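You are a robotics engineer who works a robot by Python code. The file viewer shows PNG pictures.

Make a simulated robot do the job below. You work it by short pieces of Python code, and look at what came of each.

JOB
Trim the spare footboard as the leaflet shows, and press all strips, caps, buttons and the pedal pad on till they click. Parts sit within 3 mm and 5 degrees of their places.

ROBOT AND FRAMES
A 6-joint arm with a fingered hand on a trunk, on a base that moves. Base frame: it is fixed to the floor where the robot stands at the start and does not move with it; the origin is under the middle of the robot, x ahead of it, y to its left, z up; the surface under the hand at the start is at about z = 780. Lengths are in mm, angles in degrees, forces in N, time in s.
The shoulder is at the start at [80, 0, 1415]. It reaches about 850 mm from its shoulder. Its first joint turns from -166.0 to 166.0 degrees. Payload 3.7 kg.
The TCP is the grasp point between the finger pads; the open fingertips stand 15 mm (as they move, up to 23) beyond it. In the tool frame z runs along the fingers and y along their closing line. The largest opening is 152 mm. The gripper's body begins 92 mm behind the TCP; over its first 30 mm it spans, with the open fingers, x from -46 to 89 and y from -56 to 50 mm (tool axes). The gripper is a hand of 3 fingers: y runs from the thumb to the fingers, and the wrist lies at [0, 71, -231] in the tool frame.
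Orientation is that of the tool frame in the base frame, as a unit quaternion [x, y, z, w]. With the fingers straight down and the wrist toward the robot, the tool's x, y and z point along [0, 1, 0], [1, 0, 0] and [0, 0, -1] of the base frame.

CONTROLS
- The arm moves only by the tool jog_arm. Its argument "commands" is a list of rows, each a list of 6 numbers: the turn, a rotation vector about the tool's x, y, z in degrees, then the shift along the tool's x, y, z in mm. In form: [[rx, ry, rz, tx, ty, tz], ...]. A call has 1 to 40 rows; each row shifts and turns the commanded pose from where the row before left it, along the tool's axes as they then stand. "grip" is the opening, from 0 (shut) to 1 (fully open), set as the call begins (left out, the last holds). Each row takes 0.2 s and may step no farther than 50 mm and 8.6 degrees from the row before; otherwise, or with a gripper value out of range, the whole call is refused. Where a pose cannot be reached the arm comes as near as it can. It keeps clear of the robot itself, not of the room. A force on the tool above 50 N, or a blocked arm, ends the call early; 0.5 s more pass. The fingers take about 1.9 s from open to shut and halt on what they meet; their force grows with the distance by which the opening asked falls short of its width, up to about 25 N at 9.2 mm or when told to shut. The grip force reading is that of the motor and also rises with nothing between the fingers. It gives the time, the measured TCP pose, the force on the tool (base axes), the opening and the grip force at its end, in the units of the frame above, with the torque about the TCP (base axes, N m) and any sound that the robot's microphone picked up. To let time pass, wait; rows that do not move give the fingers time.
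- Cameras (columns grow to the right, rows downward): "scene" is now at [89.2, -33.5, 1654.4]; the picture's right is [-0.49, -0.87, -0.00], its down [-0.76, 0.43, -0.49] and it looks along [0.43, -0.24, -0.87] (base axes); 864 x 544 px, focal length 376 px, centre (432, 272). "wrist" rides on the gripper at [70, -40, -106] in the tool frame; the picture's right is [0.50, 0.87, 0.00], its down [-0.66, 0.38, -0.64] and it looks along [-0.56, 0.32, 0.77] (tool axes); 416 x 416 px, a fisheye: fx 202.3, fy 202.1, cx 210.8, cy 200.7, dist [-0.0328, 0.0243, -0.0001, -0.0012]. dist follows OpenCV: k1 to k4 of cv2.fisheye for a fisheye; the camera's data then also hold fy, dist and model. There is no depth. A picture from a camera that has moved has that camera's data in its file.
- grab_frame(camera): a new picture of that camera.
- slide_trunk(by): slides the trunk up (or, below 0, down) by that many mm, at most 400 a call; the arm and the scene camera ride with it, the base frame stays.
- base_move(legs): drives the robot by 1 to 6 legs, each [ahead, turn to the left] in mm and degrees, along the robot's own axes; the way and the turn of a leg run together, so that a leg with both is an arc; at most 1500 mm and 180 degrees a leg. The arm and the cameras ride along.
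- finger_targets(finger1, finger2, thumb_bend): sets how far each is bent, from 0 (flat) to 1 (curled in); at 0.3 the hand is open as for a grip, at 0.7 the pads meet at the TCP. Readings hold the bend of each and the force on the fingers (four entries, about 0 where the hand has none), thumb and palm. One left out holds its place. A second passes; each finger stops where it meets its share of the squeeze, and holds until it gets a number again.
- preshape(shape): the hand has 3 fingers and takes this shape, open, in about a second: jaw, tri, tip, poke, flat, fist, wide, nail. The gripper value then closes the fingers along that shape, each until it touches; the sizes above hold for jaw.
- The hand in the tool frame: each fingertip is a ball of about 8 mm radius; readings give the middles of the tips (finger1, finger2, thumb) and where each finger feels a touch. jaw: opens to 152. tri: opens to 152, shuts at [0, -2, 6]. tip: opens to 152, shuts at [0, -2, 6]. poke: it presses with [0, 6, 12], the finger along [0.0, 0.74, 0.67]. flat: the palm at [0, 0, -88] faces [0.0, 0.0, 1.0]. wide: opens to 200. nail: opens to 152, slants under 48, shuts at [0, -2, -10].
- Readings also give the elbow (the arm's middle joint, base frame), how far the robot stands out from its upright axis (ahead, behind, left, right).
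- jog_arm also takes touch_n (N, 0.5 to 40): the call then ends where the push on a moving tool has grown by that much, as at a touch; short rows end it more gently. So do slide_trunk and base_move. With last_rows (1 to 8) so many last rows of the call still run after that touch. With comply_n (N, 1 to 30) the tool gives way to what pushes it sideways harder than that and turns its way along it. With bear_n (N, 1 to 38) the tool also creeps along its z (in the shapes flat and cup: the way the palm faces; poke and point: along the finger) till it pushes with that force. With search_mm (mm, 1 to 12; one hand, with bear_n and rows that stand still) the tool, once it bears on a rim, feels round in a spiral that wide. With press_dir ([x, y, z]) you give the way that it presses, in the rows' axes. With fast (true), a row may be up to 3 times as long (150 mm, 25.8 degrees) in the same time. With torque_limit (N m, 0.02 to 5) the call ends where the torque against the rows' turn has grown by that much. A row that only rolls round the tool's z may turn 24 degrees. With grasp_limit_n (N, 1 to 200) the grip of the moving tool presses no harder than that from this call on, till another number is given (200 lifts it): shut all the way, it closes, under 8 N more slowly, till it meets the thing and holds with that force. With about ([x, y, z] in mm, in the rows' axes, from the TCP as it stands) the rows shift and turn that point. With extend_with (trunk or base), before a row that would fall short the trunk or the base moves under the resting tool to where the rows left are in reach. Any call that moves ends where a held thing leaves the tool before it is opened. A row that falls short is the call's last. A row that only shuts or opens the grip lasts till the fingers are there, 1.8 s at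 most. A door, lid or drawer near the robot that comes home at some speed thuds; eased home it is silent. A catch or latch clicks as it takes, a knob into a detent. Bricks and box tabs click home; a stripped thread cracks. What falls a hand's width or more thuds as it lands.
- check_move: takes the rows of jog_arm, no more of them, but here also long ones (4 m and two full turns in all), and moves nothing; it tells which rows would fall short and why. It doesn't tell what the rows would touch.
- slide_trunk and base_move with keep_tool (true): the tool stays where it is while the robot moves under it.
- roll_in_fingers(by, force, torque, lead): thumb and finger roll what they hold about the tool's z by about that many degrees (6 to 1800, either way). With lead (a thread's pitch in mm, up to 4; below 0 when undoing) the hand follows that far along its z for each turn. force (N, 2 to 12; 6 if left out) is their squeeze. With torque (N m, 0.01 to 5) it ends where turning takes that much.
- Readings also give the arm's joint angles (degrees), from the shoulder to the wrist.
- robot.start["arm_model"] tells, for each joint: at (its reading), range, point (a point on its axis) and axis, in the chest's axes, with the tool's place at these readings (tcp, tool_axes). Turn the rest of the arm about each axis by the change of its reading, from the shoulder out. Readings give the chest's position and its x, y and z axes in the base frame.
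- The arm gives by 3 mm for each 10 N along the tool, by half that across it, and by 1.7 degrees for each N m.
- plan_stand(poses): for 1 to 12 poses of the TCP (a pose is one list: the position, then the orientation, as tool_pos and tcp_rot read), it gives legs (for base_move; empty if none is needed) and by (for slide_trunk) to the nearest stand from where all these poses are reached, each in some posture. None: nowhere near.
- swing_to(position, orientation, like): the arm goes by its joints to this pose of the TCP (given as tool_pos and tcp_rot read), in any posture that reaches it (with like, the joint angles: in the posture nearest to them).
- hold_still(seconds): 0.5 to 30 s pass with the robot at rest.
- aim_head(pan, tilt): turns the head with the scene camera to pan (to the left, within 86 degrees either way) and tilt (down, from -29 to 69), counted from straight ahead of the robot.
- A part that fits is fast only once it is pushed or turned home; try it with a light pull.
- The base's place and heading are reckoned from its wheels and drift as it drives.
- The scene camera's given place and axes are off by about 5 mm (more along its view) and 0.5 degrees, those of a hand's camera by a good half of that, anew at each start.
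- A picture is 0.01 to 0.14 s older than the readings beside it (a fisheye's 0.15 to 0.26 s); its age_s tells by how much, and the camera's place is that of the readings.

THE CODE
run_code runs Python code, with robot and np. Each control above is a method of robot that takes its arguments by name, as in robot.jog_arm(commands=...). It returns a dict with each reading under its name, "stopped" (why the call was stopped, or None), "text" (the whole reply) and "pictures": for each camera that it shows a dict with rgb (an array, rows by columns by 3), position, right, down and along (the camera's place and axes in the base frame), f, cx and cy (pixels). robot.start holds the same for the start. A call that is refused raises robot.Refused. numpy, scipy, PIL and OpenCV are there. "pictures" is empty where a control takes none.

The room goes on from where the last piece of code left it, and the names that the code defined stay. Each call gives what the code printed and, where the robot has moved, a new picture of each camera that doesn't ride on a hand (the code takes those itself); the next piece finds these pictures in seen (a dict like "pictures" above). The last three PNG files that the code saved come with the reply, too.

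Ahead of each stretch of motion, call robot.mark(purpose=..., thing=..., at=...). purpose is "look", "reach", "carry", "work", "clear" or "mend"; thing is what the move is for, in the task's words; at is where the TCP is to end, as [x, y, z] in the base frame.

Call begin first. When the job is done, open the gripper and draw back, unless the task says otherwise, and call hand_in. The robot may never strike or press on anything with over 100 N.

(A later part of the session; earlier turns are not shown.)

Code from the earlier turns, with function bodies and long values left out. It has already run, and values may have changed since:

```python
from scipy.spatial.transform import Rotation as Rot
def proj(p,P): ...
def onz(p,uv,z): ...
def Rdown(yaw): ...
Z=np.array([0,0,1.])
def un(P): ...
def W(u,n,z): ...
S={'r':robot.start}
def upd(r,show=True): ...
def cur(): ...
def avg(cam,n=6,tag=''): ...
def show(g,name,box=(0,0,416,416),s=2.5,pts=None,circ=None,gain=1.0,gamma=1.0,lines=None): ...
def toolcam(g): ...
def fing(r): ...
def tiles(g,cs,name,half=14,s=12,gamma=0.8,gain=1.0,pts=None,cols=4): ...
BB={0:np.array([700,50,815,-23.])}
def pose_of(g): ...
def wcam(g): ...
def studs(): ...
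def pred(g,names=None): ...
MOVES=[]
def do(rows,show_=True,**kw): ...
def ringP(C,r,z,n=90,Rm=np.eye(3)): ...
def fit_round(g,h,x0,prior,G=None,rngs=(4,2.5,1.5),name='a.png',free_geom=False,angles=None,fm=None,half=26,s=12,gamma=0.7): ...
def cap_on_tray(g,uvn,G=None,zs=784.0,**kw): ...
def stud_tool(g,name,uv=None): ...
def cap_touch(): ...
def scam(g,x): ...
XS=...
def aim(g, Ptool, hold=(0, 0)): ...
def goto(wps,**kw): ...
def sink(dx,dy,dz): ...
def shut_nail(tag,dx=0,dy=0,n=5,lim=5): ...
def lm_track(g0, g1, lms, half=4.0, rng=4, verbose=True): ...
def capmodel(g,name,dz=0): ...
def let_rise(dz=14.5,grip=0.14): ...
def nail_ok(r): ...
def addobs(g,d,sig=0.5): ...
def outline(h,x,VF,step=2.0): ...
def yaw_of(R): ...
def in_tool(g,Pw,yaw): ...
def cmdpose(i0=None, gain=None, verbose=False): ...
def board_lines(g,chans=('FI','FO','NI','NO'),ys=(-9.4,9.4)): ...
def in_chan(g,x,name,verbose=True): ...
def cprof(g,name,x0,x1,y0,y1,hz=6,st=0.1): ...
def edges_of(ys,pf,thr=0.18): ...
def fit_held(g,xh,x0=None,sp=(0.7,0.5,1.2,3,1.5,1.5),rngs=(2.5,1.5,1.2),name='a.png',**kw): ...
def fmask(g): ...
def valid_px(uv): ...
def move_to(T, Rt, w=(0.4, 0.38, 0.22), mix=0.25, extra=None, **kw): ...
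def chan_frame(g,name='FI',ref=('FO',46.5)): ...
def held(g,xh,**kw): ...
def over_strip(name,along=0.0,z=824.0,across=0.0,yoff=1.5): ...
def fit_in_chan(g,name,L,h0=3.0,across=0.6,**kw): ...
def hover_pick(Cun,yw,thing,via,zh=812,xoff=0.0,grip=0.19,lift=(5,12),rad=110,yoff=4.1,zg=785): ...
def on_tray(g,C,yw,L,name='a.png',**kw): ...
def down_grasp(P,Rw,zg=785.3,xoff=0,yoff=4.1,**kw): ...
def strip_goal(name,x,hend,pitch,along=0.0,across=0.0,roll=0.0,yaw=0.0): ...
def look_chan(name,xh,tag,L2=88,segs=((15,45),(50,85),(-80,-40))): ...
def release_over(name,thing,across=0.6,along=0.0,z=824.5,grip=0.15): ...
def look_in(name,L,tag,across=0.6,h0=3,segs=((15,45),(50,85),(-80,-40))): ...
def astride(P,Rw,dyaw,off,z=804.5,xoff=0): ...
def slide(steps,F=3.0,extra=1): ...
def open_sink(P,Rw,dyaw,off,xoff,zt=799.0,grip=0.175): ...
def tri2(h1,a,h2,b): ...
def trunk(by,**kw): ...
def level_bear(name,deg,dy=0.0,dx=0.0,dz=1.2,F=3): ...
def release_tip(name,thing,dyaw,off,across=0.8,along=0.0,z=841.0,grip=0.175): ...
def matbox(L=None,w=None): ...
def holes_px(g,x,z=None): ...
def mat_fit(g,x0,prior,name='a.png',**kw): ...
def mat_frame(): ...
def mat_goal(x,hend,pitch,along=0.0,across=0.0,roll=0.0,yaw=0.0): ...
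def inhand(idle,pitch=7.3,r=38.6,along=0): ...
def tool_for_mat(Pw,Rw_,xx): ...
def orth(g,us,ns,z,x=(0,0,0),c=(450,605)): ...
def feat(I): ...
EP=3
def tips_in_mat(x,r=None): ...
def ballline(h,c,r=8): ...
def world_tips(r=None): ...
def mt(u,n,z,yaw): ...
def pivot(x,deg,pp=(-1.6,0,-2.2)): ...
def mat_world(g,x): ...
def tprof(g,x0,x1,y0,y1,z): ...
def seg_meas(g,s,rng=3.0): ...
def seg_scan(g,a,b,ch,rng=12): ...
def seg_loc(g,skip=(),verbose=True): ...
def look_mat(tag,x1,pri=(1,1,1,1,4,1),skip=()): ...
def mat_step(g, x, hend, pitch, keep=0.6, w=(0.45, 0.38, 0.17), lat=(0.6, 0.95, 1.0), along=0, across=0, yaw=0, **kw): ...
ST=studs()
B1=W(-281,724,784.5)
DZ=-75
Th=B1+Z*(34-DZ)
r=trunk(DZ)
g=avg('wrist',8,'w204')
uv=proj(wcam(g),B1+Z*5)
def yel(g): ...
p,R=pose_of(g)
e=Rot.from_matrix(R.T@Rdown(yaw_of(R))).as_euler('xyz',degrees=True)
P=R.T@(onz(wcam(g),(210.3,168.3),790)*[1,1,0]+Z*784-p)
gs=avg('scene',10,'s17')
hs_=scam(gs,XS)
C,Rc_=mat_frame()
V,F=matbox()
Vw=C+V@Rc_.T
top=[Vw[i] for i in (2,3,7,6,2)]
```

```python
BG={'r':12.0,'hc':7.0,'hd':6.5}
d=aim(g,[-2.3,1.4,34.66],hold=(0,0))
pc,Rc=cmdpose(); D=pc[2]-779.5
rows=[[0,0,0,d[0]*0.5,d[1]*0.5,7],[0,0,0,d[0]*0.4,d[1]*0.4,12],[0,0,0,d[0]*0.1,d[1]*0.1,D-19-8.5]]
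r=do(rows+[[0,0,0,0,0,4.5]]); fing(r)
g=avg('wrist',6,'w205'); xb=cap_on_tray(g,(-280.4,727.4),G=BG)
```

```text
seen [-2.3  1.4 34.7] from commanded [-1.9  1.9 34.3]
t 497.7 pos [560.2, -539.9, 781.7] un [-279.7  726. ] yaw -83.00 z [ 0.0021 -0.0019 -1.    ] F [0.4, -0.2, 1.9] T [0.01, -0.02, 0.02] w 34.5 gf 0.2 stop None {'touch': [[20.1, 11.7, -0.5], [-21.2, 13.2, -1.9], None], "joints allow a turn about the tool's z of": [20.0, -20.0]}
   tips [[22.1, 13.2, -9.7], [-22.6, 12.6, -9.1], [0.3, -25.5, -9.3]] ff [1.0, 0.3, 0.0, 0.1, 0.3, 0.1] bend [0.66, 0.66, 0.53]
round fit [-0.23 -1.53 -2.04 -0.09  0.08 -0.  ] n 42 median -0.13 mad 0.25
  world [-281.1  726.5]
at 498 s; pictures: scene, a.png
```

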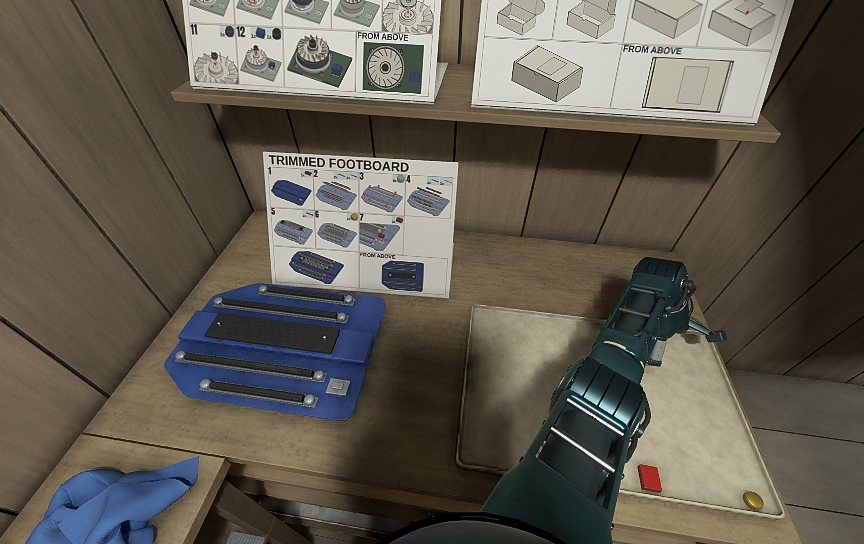

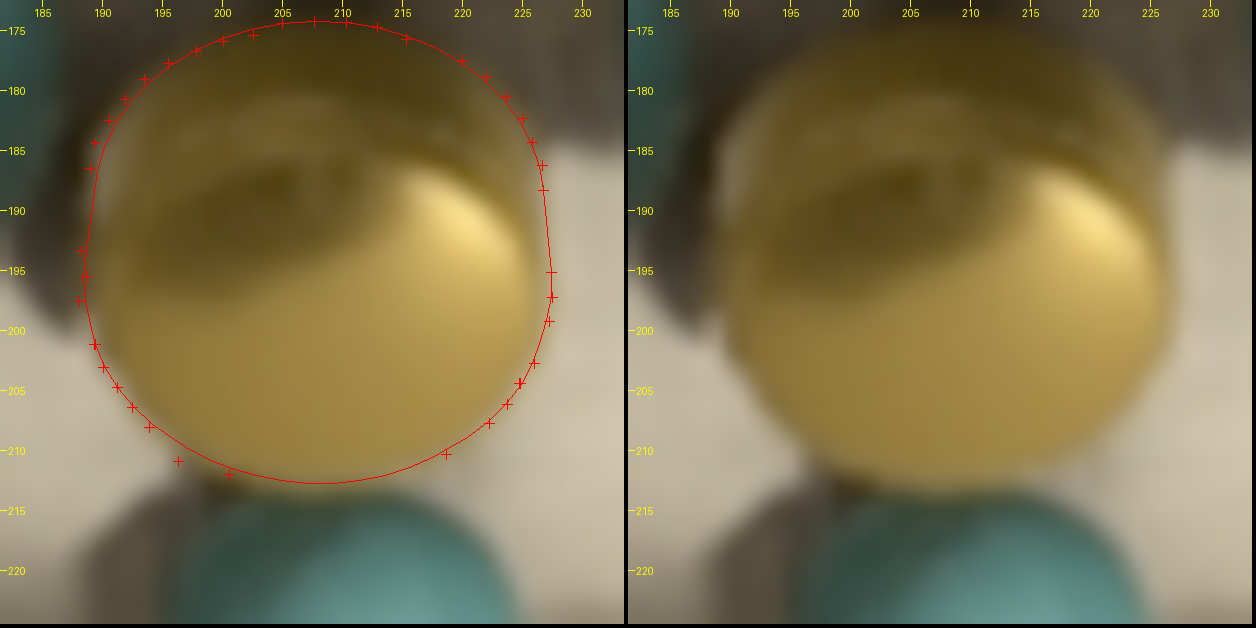

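```python
r=shut_nail('',0,-0.5); print(nail_ok(r),cap_touch().round(1))
g=avg('wrist',6,'w206'); xb=cap_on_tray(g,(-280.4,726.4),G=BG)
```

```text
t 499.5 pos [560.8, -540.8, 781.4] un [-280.3  726.9] yaw -82.89 z [ 0.0021 -0.0019 -1.    ] F [-1.3, 0.3, 4.1] T [0.0, 0.02, -0.05] w 21.5 gf 5.1 stop None {'mean force': [-0.19, -0.04, 1.96], 'touch': [[10.9, 6.9, -9.4], [-12.0, 7.2, -8.8], [0.1, -15.0, -7.8]], "joints allow a turn about the tool's z of": [20.0, -20.0]}
   tips [[14.7, 9.0, -10.8], [-14.7, 9.0, -11.2], [0.0, -18.4, -9.9]] ff [5.2, 5.3, 0.1, 0.0, 4.8, 0.0] bend [0.71, 0.71, 0.56]
True [-0.7 -1. ]
round fit [-0.54 -0.94 -2.54 -0.12  0.12 -0.  ] n 18 median -0.23 mad 0.24
  world [-280.7  727.1]
at 500 s; pictures: scene, a.png
```

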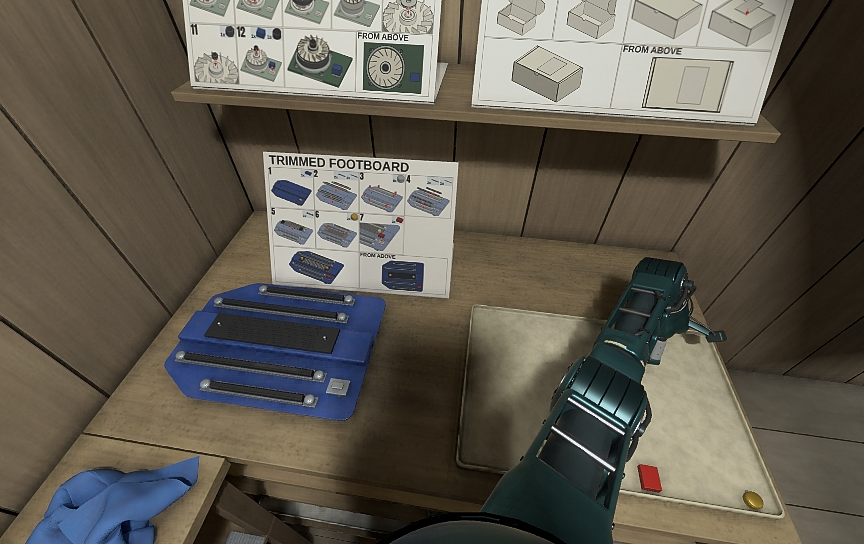

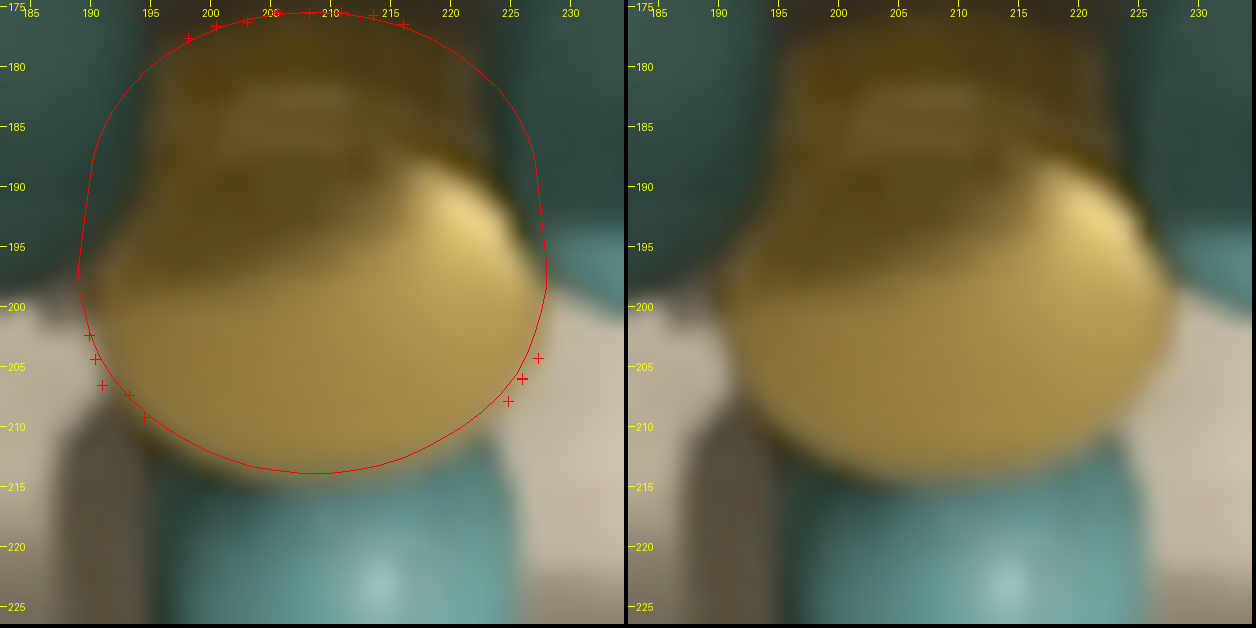

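```python
ST=studs(); TL=ST['CL']*[1,1,0]+Z*861; RL=Rdown(9)
robot.mark(purpose='carry',thing='button',at=[float(v) for v in (ST['CL']*[1,1,0]+Z*827).round(0)])
r=do([[0,0,0,0,0,-a] for a in (4,8,10)]); fing(r)
g=avg('wrist',6,'w207')
def held_round(g,x0,G,name='a.png'):
    x0=np.array(x0,float); return fit_round(g,toolcam(g),x0,lambda x:(x-x0)/[2,2,0.4,1,1,1],G=G,name=name)
xh=held_round(g,xb,BG)
ok=(not r['stopped']) and all(t is not None for t in r.get('touch',[None])) and np.mean([t[2] for t in r['touch']])<-7
print(ok)
if ok:
    r=goto([(W(-240,715,850),Rdown(-79)),(W(150,665,872),Rdown(-32)),(W(480,612,872),Rdown(3)),(TL,RL)],rad=120)
    g=avg('wrist',8,'w208'); xh=held_round(g,xh,BG); pr=pred(g); stud_tool(g,'CL')
    show(g,'b.png',s=2.3,gamma=0.7,pts=[v for v in pr.values() if valid_px(v)]); tiles(g,[pr['CL']],'c.png',half=18,s=16,gamma=0.6,pts=[pr['CL']])
```

```text
t 500.5 pos [561.0, -540.3, 800.4] un [-279.8  726.9] yaw -82.89 z [ 0.0021 -0.0019 -1.    ] F [0.2, -0.3, -0.5] T [-0.01, 0.01, 0.02] w 21.3 gf 4.4 stop None {'touch': [[10.4, 5.5, -11.9], [-10.2, 6.4, -11.0], [0.6, -12.8, -11.2]], "joints allow a turn about the tool's z of": [30.0, -20.0]}
   tips [[14.7, 9.0, -10.8], [-14.4, 9.0, -10.4], [0.0, -18.4, -9.9]] ff [3.8, 3.9, 0.1, 0.0, 3.1, 0.0] bend [0.71, 0.71, 0.56]
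round fit [ 0.02 -0.91 -3.06 -0.44 -0.39 -0.02] n 19 median -0.24 mad 0.24
True
max err 0.0 J6min -102 J7 -164..-149 J4min 40 elbow zmin 922 (n 408)
[[-268, 723, 816], [-242, 717, 837], [-203, 711, 848], [-163, 705, 853], [-123, 700, 857], [-82, 695, 859], [-42, 690, 861], [-2, 684, 863], [39, 679, 866], [79, 674, 868], [120, 668, 869], [160, 663, 871], [200, 657, 871], [240, 650, 872], [281, 644, 872], [321, 638, 872], [361, 631, 872], [402, 625, 872], [442, 618, 871], [482, 612, 870], [522, 607, 866], [551, 603, 863], [565, 602, 861]]
t 505.6 pos [771.9, 284.4, 865.8] un [562.  600.7] yaw 9.17 z [-0.0017  0.0041 -1.    ] F [0.2, -0.6, -0.6] T [0.01, 0.05, -0.02] w 21.6 gf 4.5 stop None {'touch': [[10.1, 5.2, -12.0], [-9.8, 6.2, -10.7], [0.3, -13.3, -11.7]], "joints allow a turn about the tool's z of": [20.0, -10.0]}
   tips [[14.7, 9.0, -10.8], [-14.4, 9.0, -10.4], [0.4, -19.5, -11.4]] ff [2.7, 2.6, 0.1, 0.0, 2.8, 0.0] bend [0.71, 0.71, 0.56]
round fit [-0.64 -0.86 -3.49 -0.76 -0.7  -0.07] n 19 median -0.16 mad 0.21
stud in tool [-1.32 -2.91 27.88]
at 506 s; pictures: scene, a.png, b.png, c.png
```

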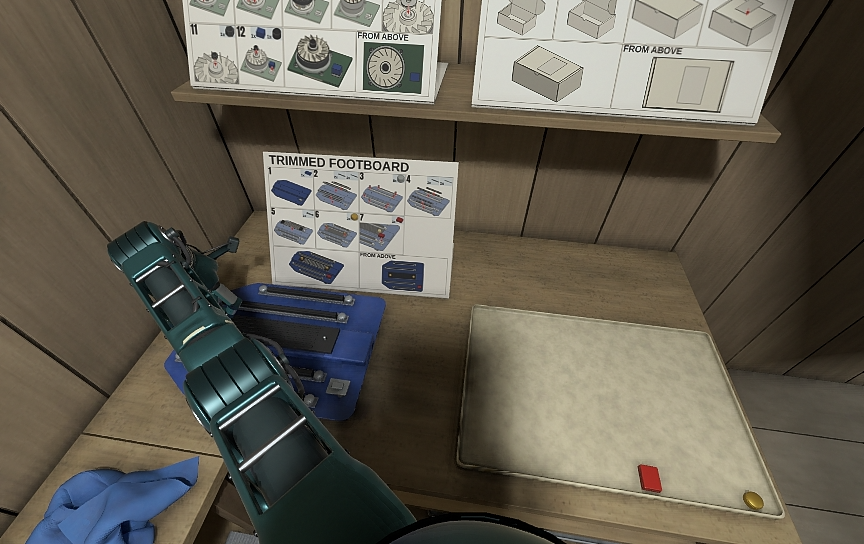

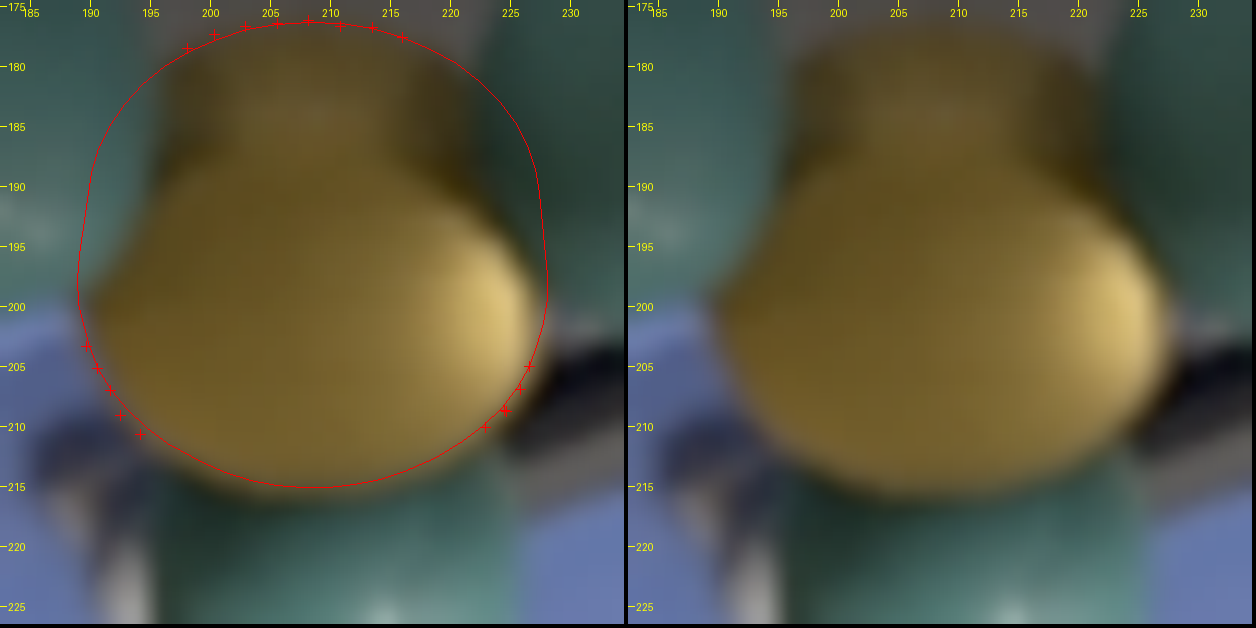

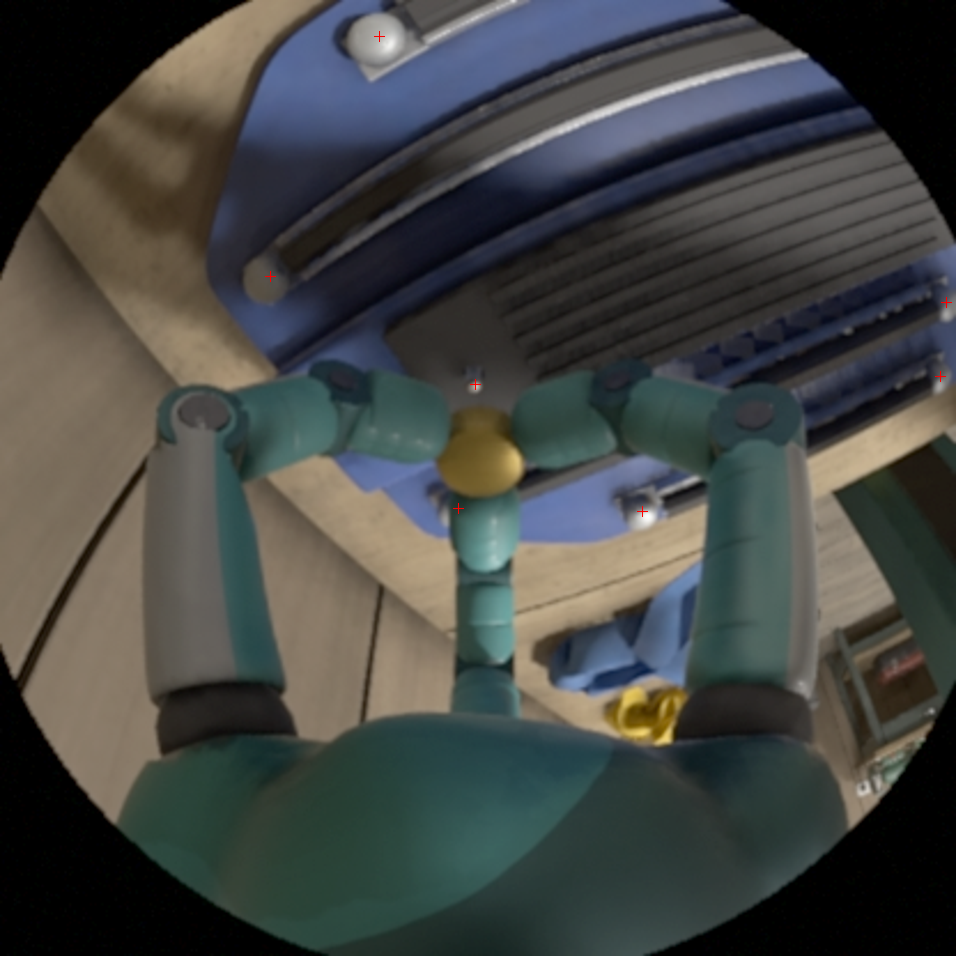

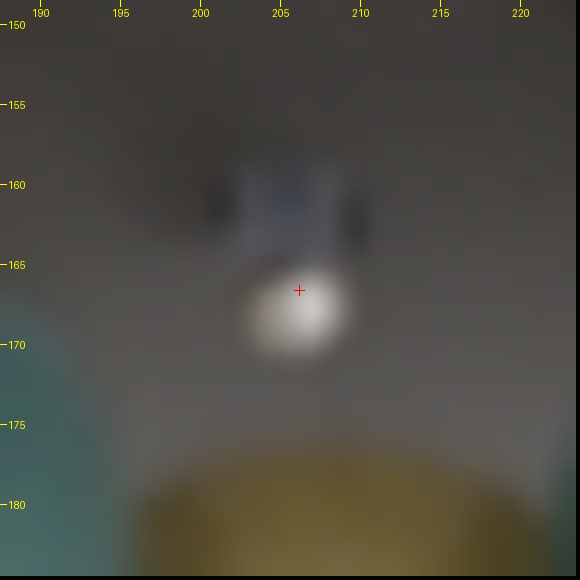

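```python
print(stud_tool(g,'CL',(206.0,167.6)))
nm=['FOL','FIL','NOL','NIR','NOR']; pr=pred(g)
tiles(g,[pr[n] for n in nm],'c.png',half=18,s=10,cols=3,gamma=0.7,pts=[capmodel(g,n) for n in nm])
for xa in (-120,-90,-60,-30,0,30): print(xa,edges_of(*cprof(g,'FI',xa,xa+28,-16,16),0.25))
V,F=matbox(); C,Rc_=mat_frame()
show(g,'a.png',box=(130,30,416,230),s=5,gamma=0.5,lines=outline(toolcam(g),in_tool(g,C,BB[EP][3]),matbox()),pts=[proj(wcam(g),ST['CL']*[1,1,0]+Z*828)])
pc,Rc=cmdpose(); print(un(pc),pc[2])
```

```text
stud in tool [-1.32 -2.91 27.88] direct [-2.13 -2.65 27.88]
[-1.32498621 -2.91105321 27.8776898 ]
-120 [(-9.7, 20), (-6.0, -10), (6.5, 19), (9.9, -29)]
-90 [(-9.7, 25), (-6.0, -9), (6.9, 18), (10.1, -33)]
-60 [(-13.4, -19), (-9.6, 28), (-3.2, 17), (6.9, 45), (10.0, -66)]
-30 [(-9.6, 34), (7.0, 78), (10.0, -90)]
0 [(-13.3, -24), (-9.5, 34), (7.0, 79), (10.0, -90)]
30 [(-9.4, 31), (-2.9, 19), (7.1, 67), (10.0, -75)]
[564.00537909 601.37175426] 862.056
at 506 s; pictures: c.png, a.png
```

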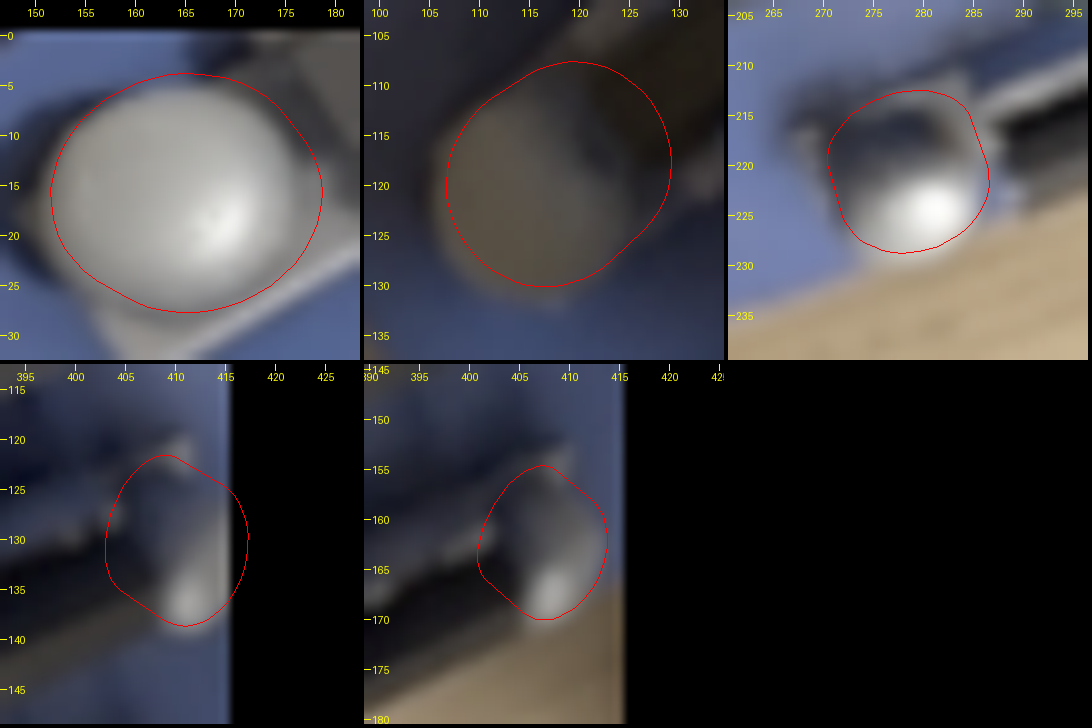

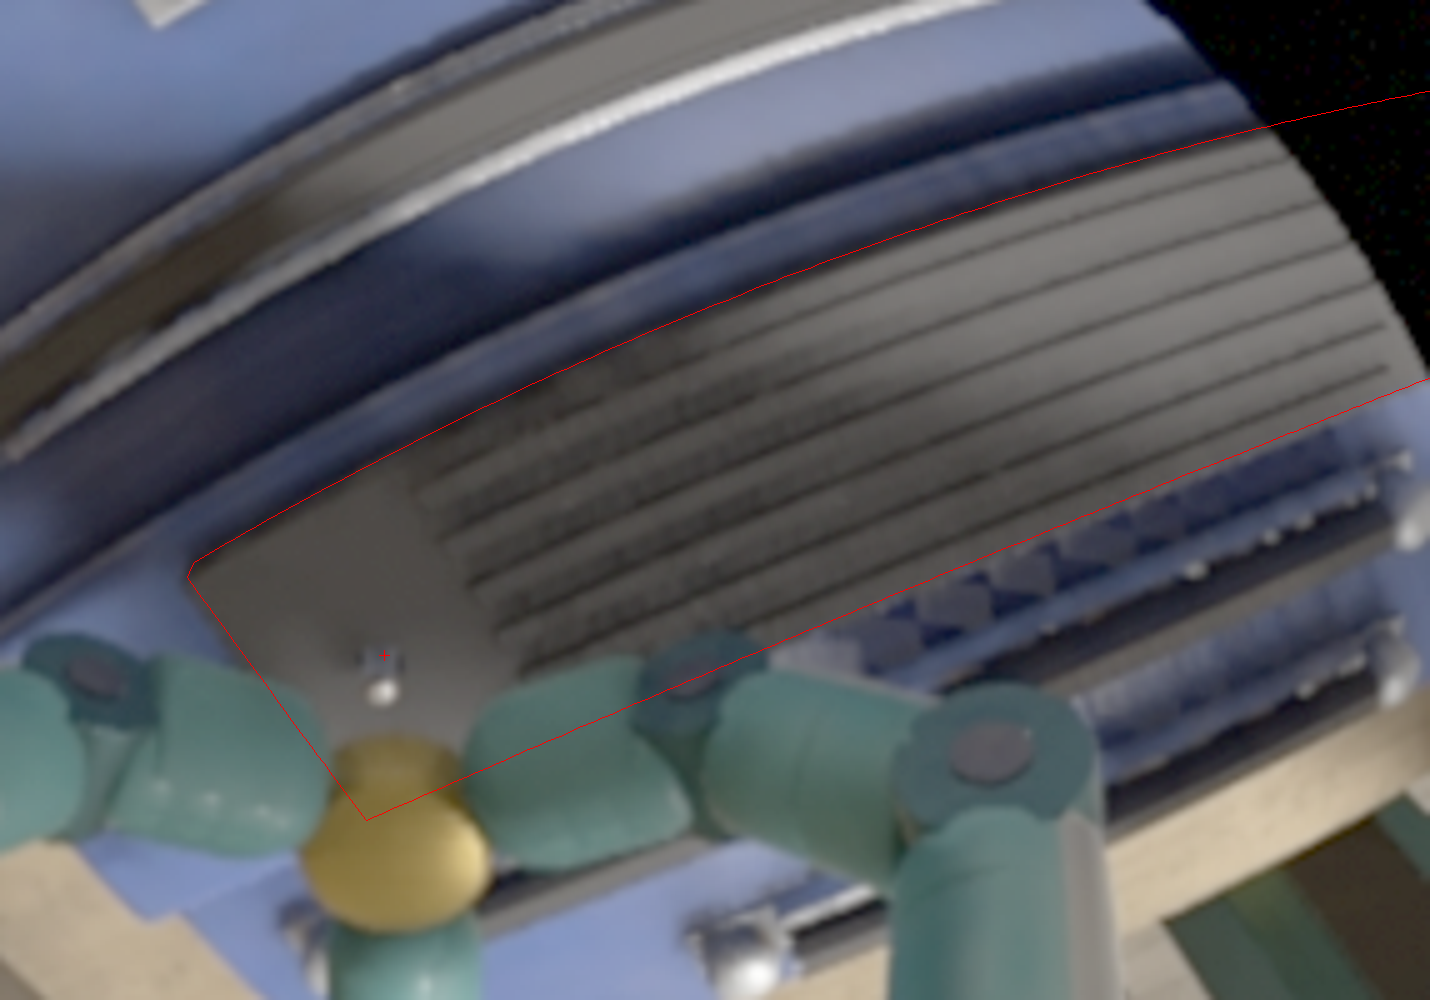

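```python
addobs(g,{'CL':(206.0,167.6,0.35)}); gA=g
ST=studs(); p,R=pose_of(g); pc,Rc=cmdpose(); hold=np.array([-0.3,-0.9,-3.2])
T=ST['CL']*[1,1,0]+Z*(840.2+3.0)-R@hold; p0=pc+0.5*(p-pc); d=R.T@(T-p0); print(d.round(1))
r=sink(*d); fing(r)
g=avg('wrist',8,'w209'); xh=held_round(g,xh,BG)
lms={'FOL':(proj(wcam(gA),ST['FOL']),814),'FIL':(proj(wcam(gA),ST['FIL']),814),'NOL':(proj(wcam(gA),ST['NOL']),814),'corner':((168.3,145.0),828),'rib':((224.0,146.3),829),'rib2':((217.5,124.5),829)}
lm_track(gA,g,lms,half=6); stud_tool(g,'CL')
show(g,'b.png',s=2.3,gamma=0.7,lines=board_lines(g)+outline(toolcam(g),in_tool(g,C,BB[EP][3]),matbox()))
```

```text
board shift [-0.08  0.29  0.3   0.02]
res {'CL': [0.0, -0.0]} DP [ 0.07 -0.2  -0.12 -0.   -0.   -0.  ]
[-1.  -0.7 23.6]
t 506.7 pos [773.1, 286.6, 841.0] un [564.5 600.9] yaw 9.17 z [ 0.0011  0.0043 -1.    ] F [-0.7, -0.1, 0.1] T [0.03, 0.01, 0.0] w 21.8 gf 5.0 stop None {'touch': [[10.0, 6.3, -11.8], [-10.3, 6.3, -12.4], [0.8, -13.1, -11.3]], "joints allow a turn about the tool's z of": [10.0, -10.0]}
   tips [[14.7, 9.0, -10.8], [-14.8, 9.0, -10.7], [0.4, -19.5, -11.4]] ff [2.8, 2.8, 0.0, 0.1, 2.8, 0.0] bend [0.71, 0.71, 0.56]
round fit [-0.4  -1.43 -3.75 -0.89 -1.17 -0.14] n 18 median -0.18 mad 0.26
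FOL q 0.99 [ 3.5 -0.5]
FIL q 0.71 [ 4.  -0.5]
NOL q 1.00 [ 2.   -0.25]
corner q 0.76 [4.   3.25]
rib q 0.54 [ 4. -1.]
rib2 q 0.26 [ 4.  -0.5]
DP [ 2.7   1.12 -0.99  0.04  0.45 -0.05] res [ 0.1  0.3  0.1  0.5 -0.3 -1.5]
stud in tool [1.03 1.74 1.74]
at 507 s; pictures: scene, a.png, b.png
```

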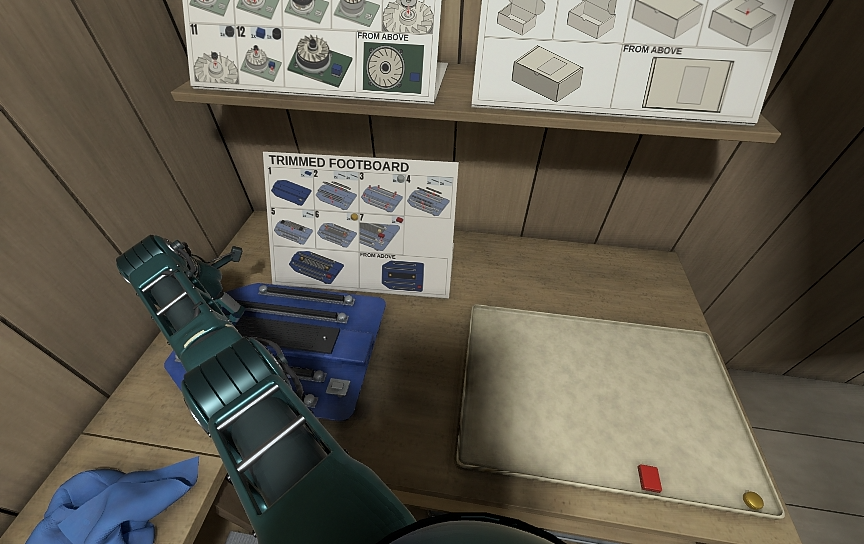

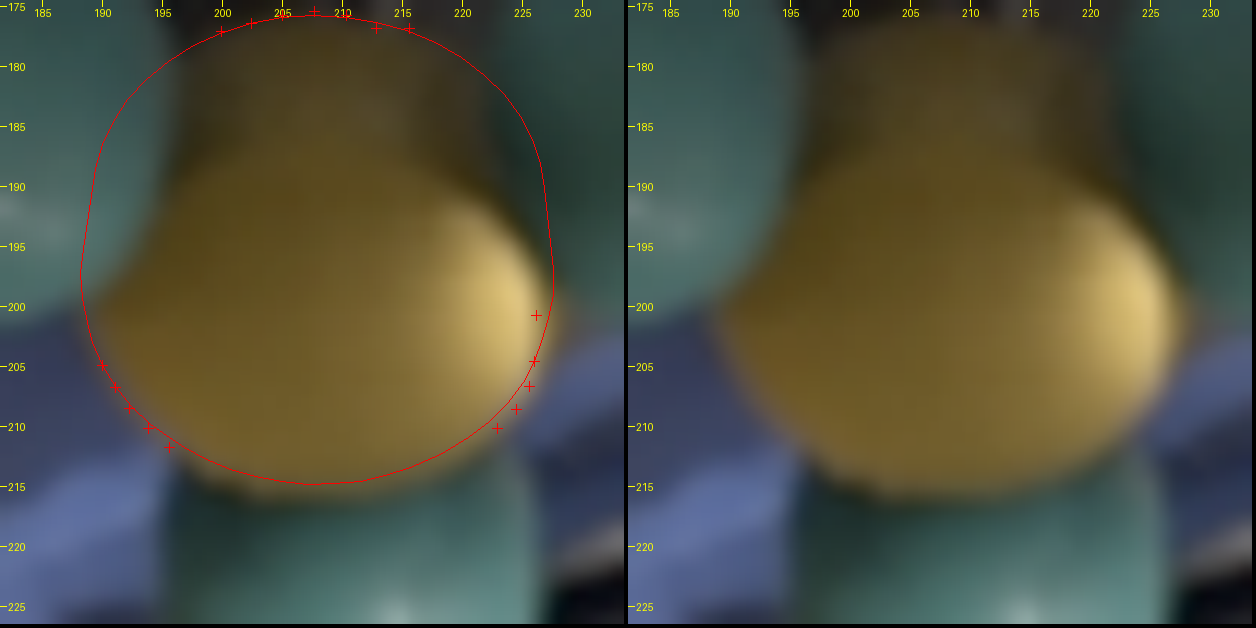

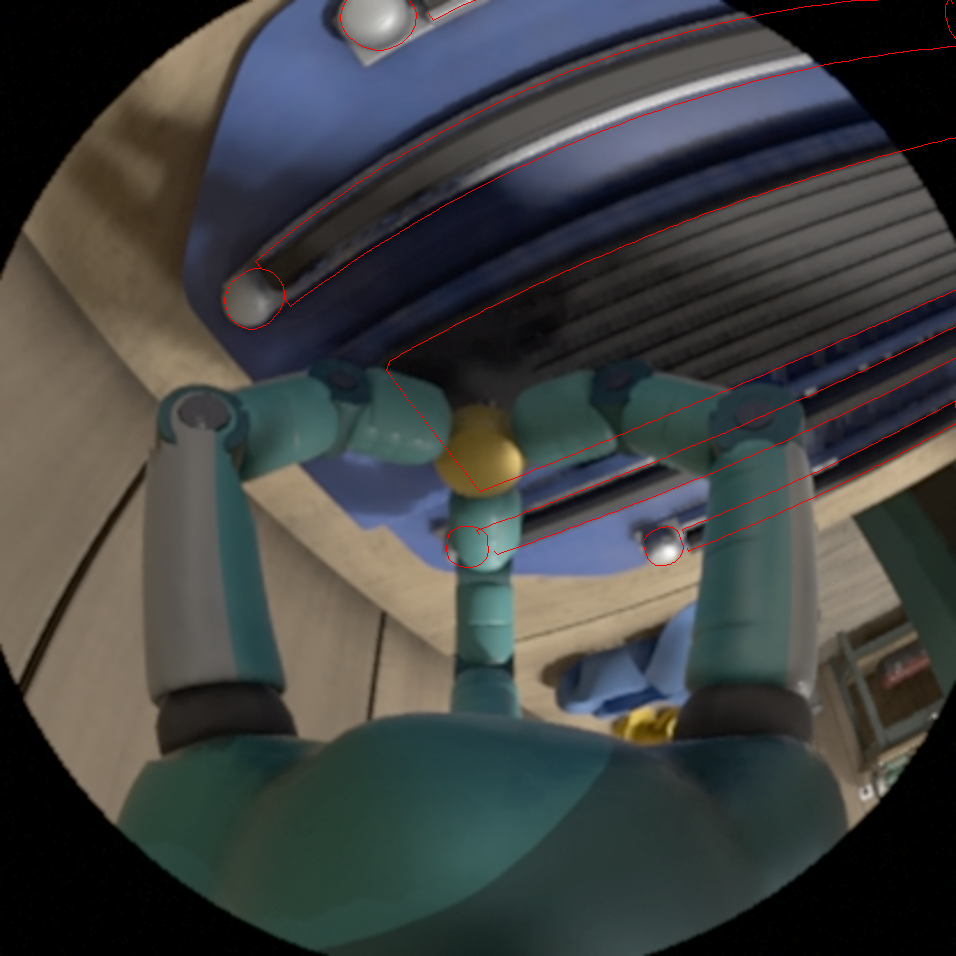

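```python
print(g.get('age_s'),gA.get('age_s'))
before=S['r']; r=upd(robot.hold_still(seconds=0.5))
g=avg('wrist',8,'w210'); print(g.get('age_s'))
lms={'FOL':(proj(wcam(gA),ST['FOL']),814),'FIL':(proj(wcam(gA),ST['FIL']),814),'NOL':(proj(wcam(gA),ST['NOL']),814)}
lm_track(gA,g,lms,half=7,rng=5); stud_tool(g,'CL')
h=wcam(g); ring=ringP(ST['CL']*[1,1,0],3.0,828,24) if False else ST['CL']*[1,1,0]+np.array([[3*np.cos(a),3*np.sin(a),828] for a in np.linspace(0,2*np.pi,24)])
tiles(g,[(208,180)],'c.png',half=22,s=16,gamma=0.5,gain=1.5,pts=[proj(h,ring)])
```

```text
0.167 0.172
t 507.2 pos [772.9, 286.5, 840.9] un [564.4 600.8] yaw 9.17 z [ 0.0011  0.0043 -1.    ] F [0.4, 0.0, 0.0] T [0.0, 0.0, 0.01] w 21.8 gf 5.3 stop None {'mean force': [0.02, -0.05, -0.19], 'touch': [[10.5, 5.7, -13.1], [-10.6, 5.6, -12.2], [-0.2, -13.0, -10.6]]}
0.175
FOL q 0.93 [1.75 0.75]
FIL q 0.81 [4.75 0.5 ]
NOL q 0.99 [2. 0.]
DP [ 1.64  0.73  0.26  0.03 -0.09 -0.28] res [ 0.4 -0.  -2.5  0.1 -0.2 -0.1]
stud in tool [0.79 0.48 2.88]
at 507 s; pictures: scene, c.png
```

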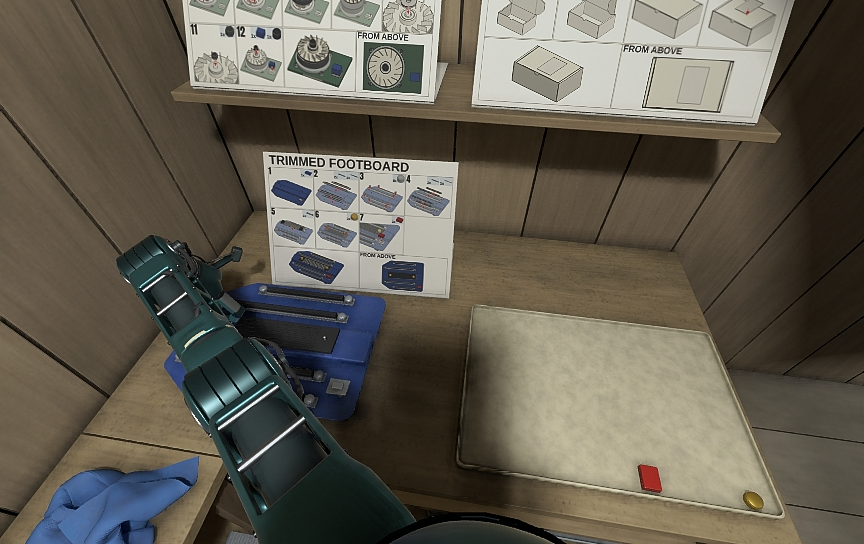

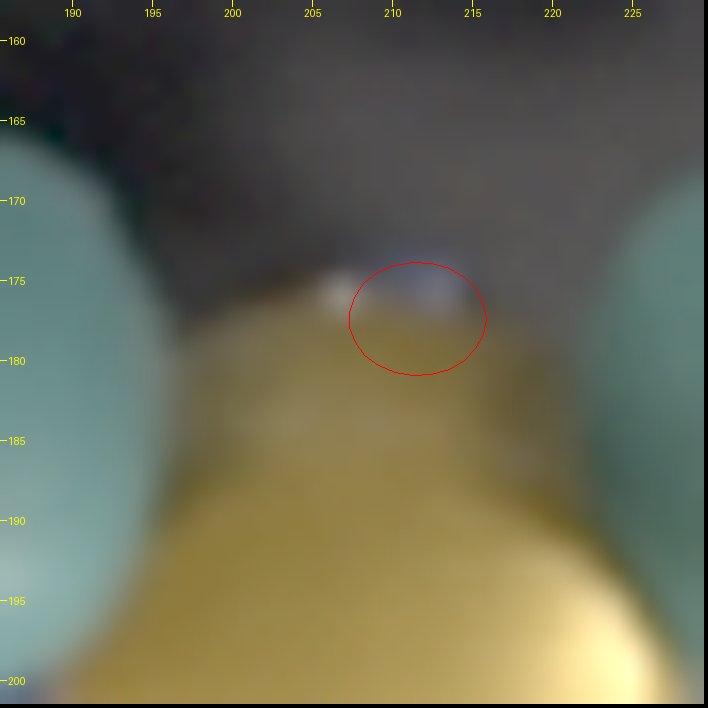

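```python
pc,Rc=cmdpose(); p,R=cur(); print('cmd in tool',(R.T@(pc-p)).round(1))
r=do([[0,0,0,1.1,1.0,0]]+[[0]*6]*6,bear_n=4); fing(r)
g=avg('wrist',8,'w211'); lm_track(gA,g,lms,half=7,rng=5); stud_tool(g,'CL'); xh2=held_round(g,xh,BG)
show(g,'b.png',box=(130,110,290,250),s=7,gamma=0.6)
```

```text
cmd in tool [-0.3 -0.8  1.9]
t 509.1 pos [773.3, 286.3, 829.3] un [564.3 601.2] yaw 9.17 z [ 0.0011  0.0043 -1.    ] F [-0.1, -0.5, 0.2] T [0.0, 0.02, 0.02] w 22.5 gf 4.8 stop None {'mean force': [-0.01, 0.14, -0.13], 'touch': [[8.7, 6.6, -11.4], [-9.9, 6.3, -11.7], [-0.4, -12.3, -10.7]], "joints allow a turn about the tool's z of": [10.0, -10.0]}
   tips [[14.7, 9.0, -10.8], [-14.8, 9.0, -10.7], [0.4, -19.5, -11.4]] ff [2.2, 2.4, 0.0, 0.0, 2.5, 0.0] bend [0.72, 0.71, 0.56]
FOL q 0.63 [0.5 0. ]
FIL q 0.79 [4.75 1.25]
NOL q 0.99 [1.25 0.5 ]
DP [ 3.37  0.15  1.08  0.01 -0.06  0.1 ] res [-0.2  0.1  0.1 -0.1]
stud in tool [-0.25  2.22 -7.3 ] 
round fit [-0.47 -1.12 -4.2  -1.02 -1.7  -0.22] n 17 median -0.16 mad 0.16
at 509 s; pictures: scene, a.png, b.png
```

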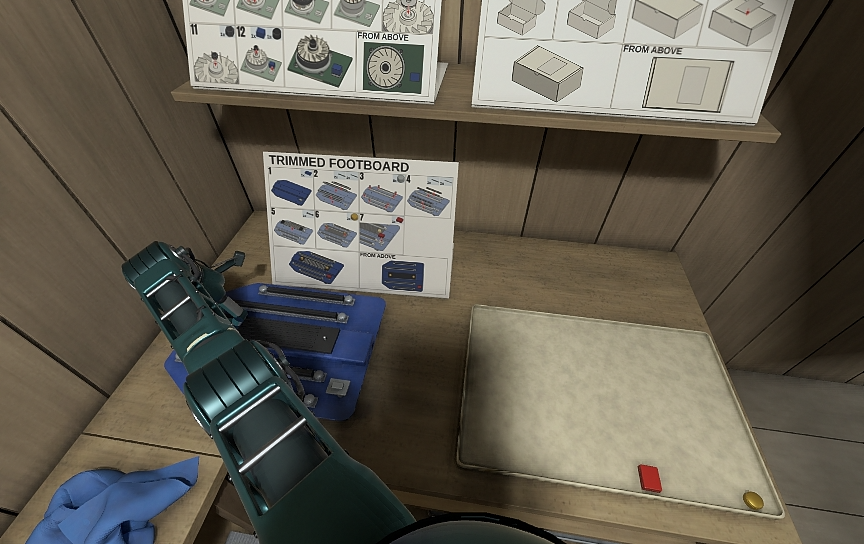

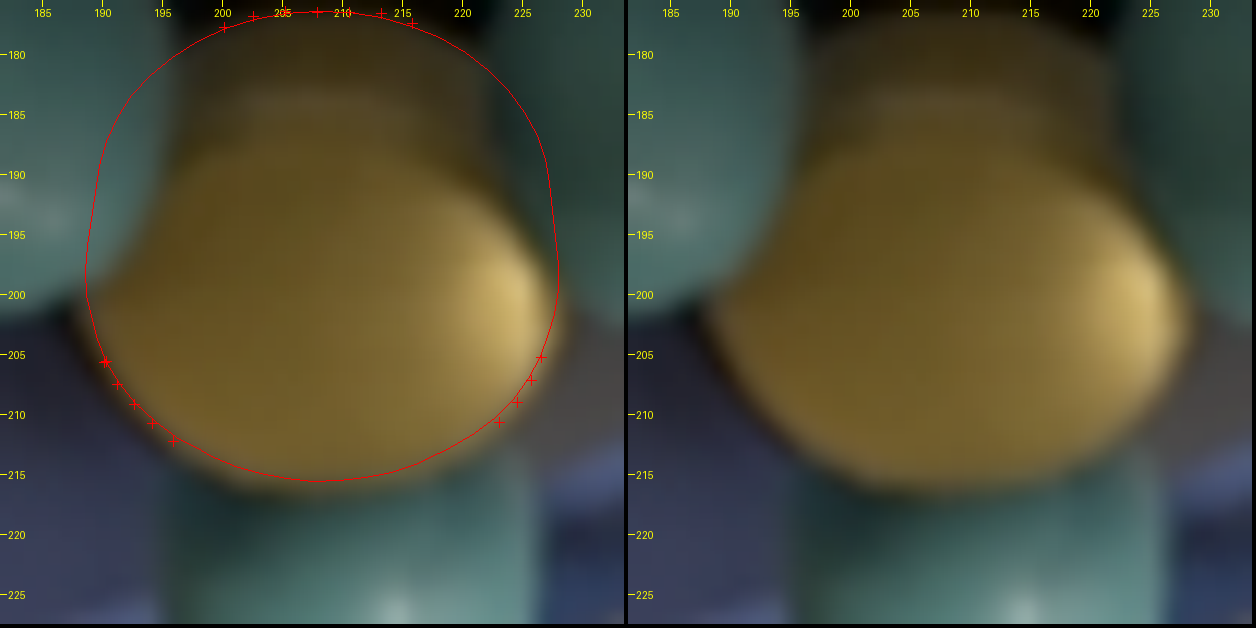

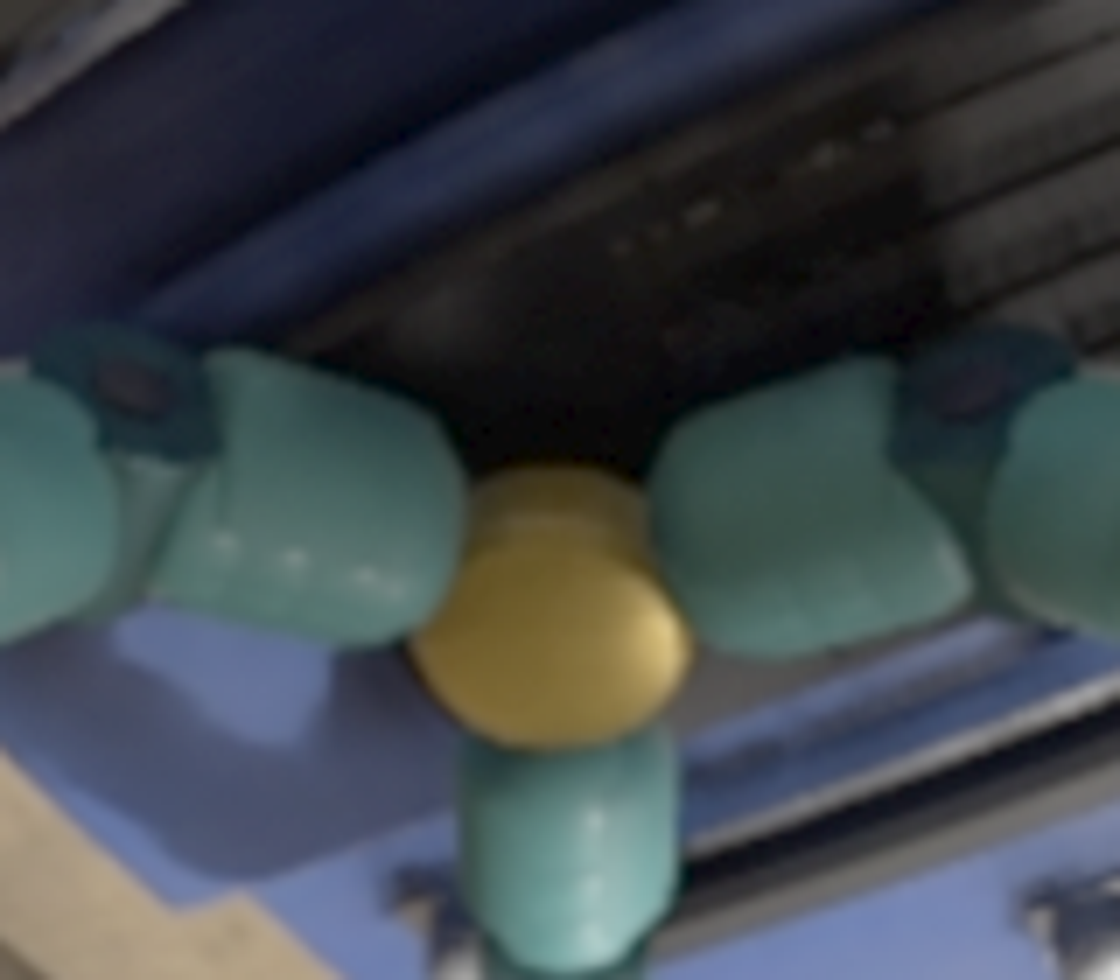

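```python
p,R=cur(); robot.mark(purpose='work',thing='button',at=[float(v) for v in (p+Z*8).round(0)])
r=let_rise(17.5,grip=0.185)
g=avg('wrist',8,'w212'); p,R=pose_of(g)
def round_at(g,P0,G,sz=1.5,name='a.png'):
    p,R=pose_of(g); P=R.T@(P0-p); e=Rot.from_matrix(R.T@Rdown(yaw_of(R))).as_euler('xyz',degrees=True)
    x=fit_round(g,toolcam(g),[*P,*e],lambda x:np.r_[((p+R@x[:3])[2]-P0[2])/sz,(x[3:6]-e)/0.1],G=G,name=name); Pw=p+R@x[:3]; print('  world',un(Pw).round(1),Pw[2].round(1)); return x
xb=round_at(g,ST['CL']*[1,1,0]+Z*830.5,BG,1.0); print(un(ST['CL']))
show(g,'b.png',box=(130,110,290,250),s=7,gamma=0.6)
```

```text
t 510.7 pos [773.6, 286.1, 845.6] un [564.3 601.6] yaw 9.17 z [ 0.0011  0.0043 -1.    ] F [-0.2, -0.1, 0.8] T [-0.03, 0.0, 0.03] w 27.4 gf 0.0 stop None {"joints allow a turn about the tool's z of": [20.0, -10.0]}
   tips [[19.6, 10.8, -10.6], [-19.4, 10.6, -10.4], [-0.1, -22.2, -10.5]] ff [0.0, 0.0, 0.1, 0.0, 0.0, 0.0] bend [0.69, 0.69, 0.54]
round fit [-0.94 -1.82 12.34 -0.09  0.22  0.  ] n 34 median -0.17 mad 0.24
  world [565.8 601.1] 833.4
[564.79375432 601.30908947]
at 511 s; pictures: scene, a.png, b.png
```

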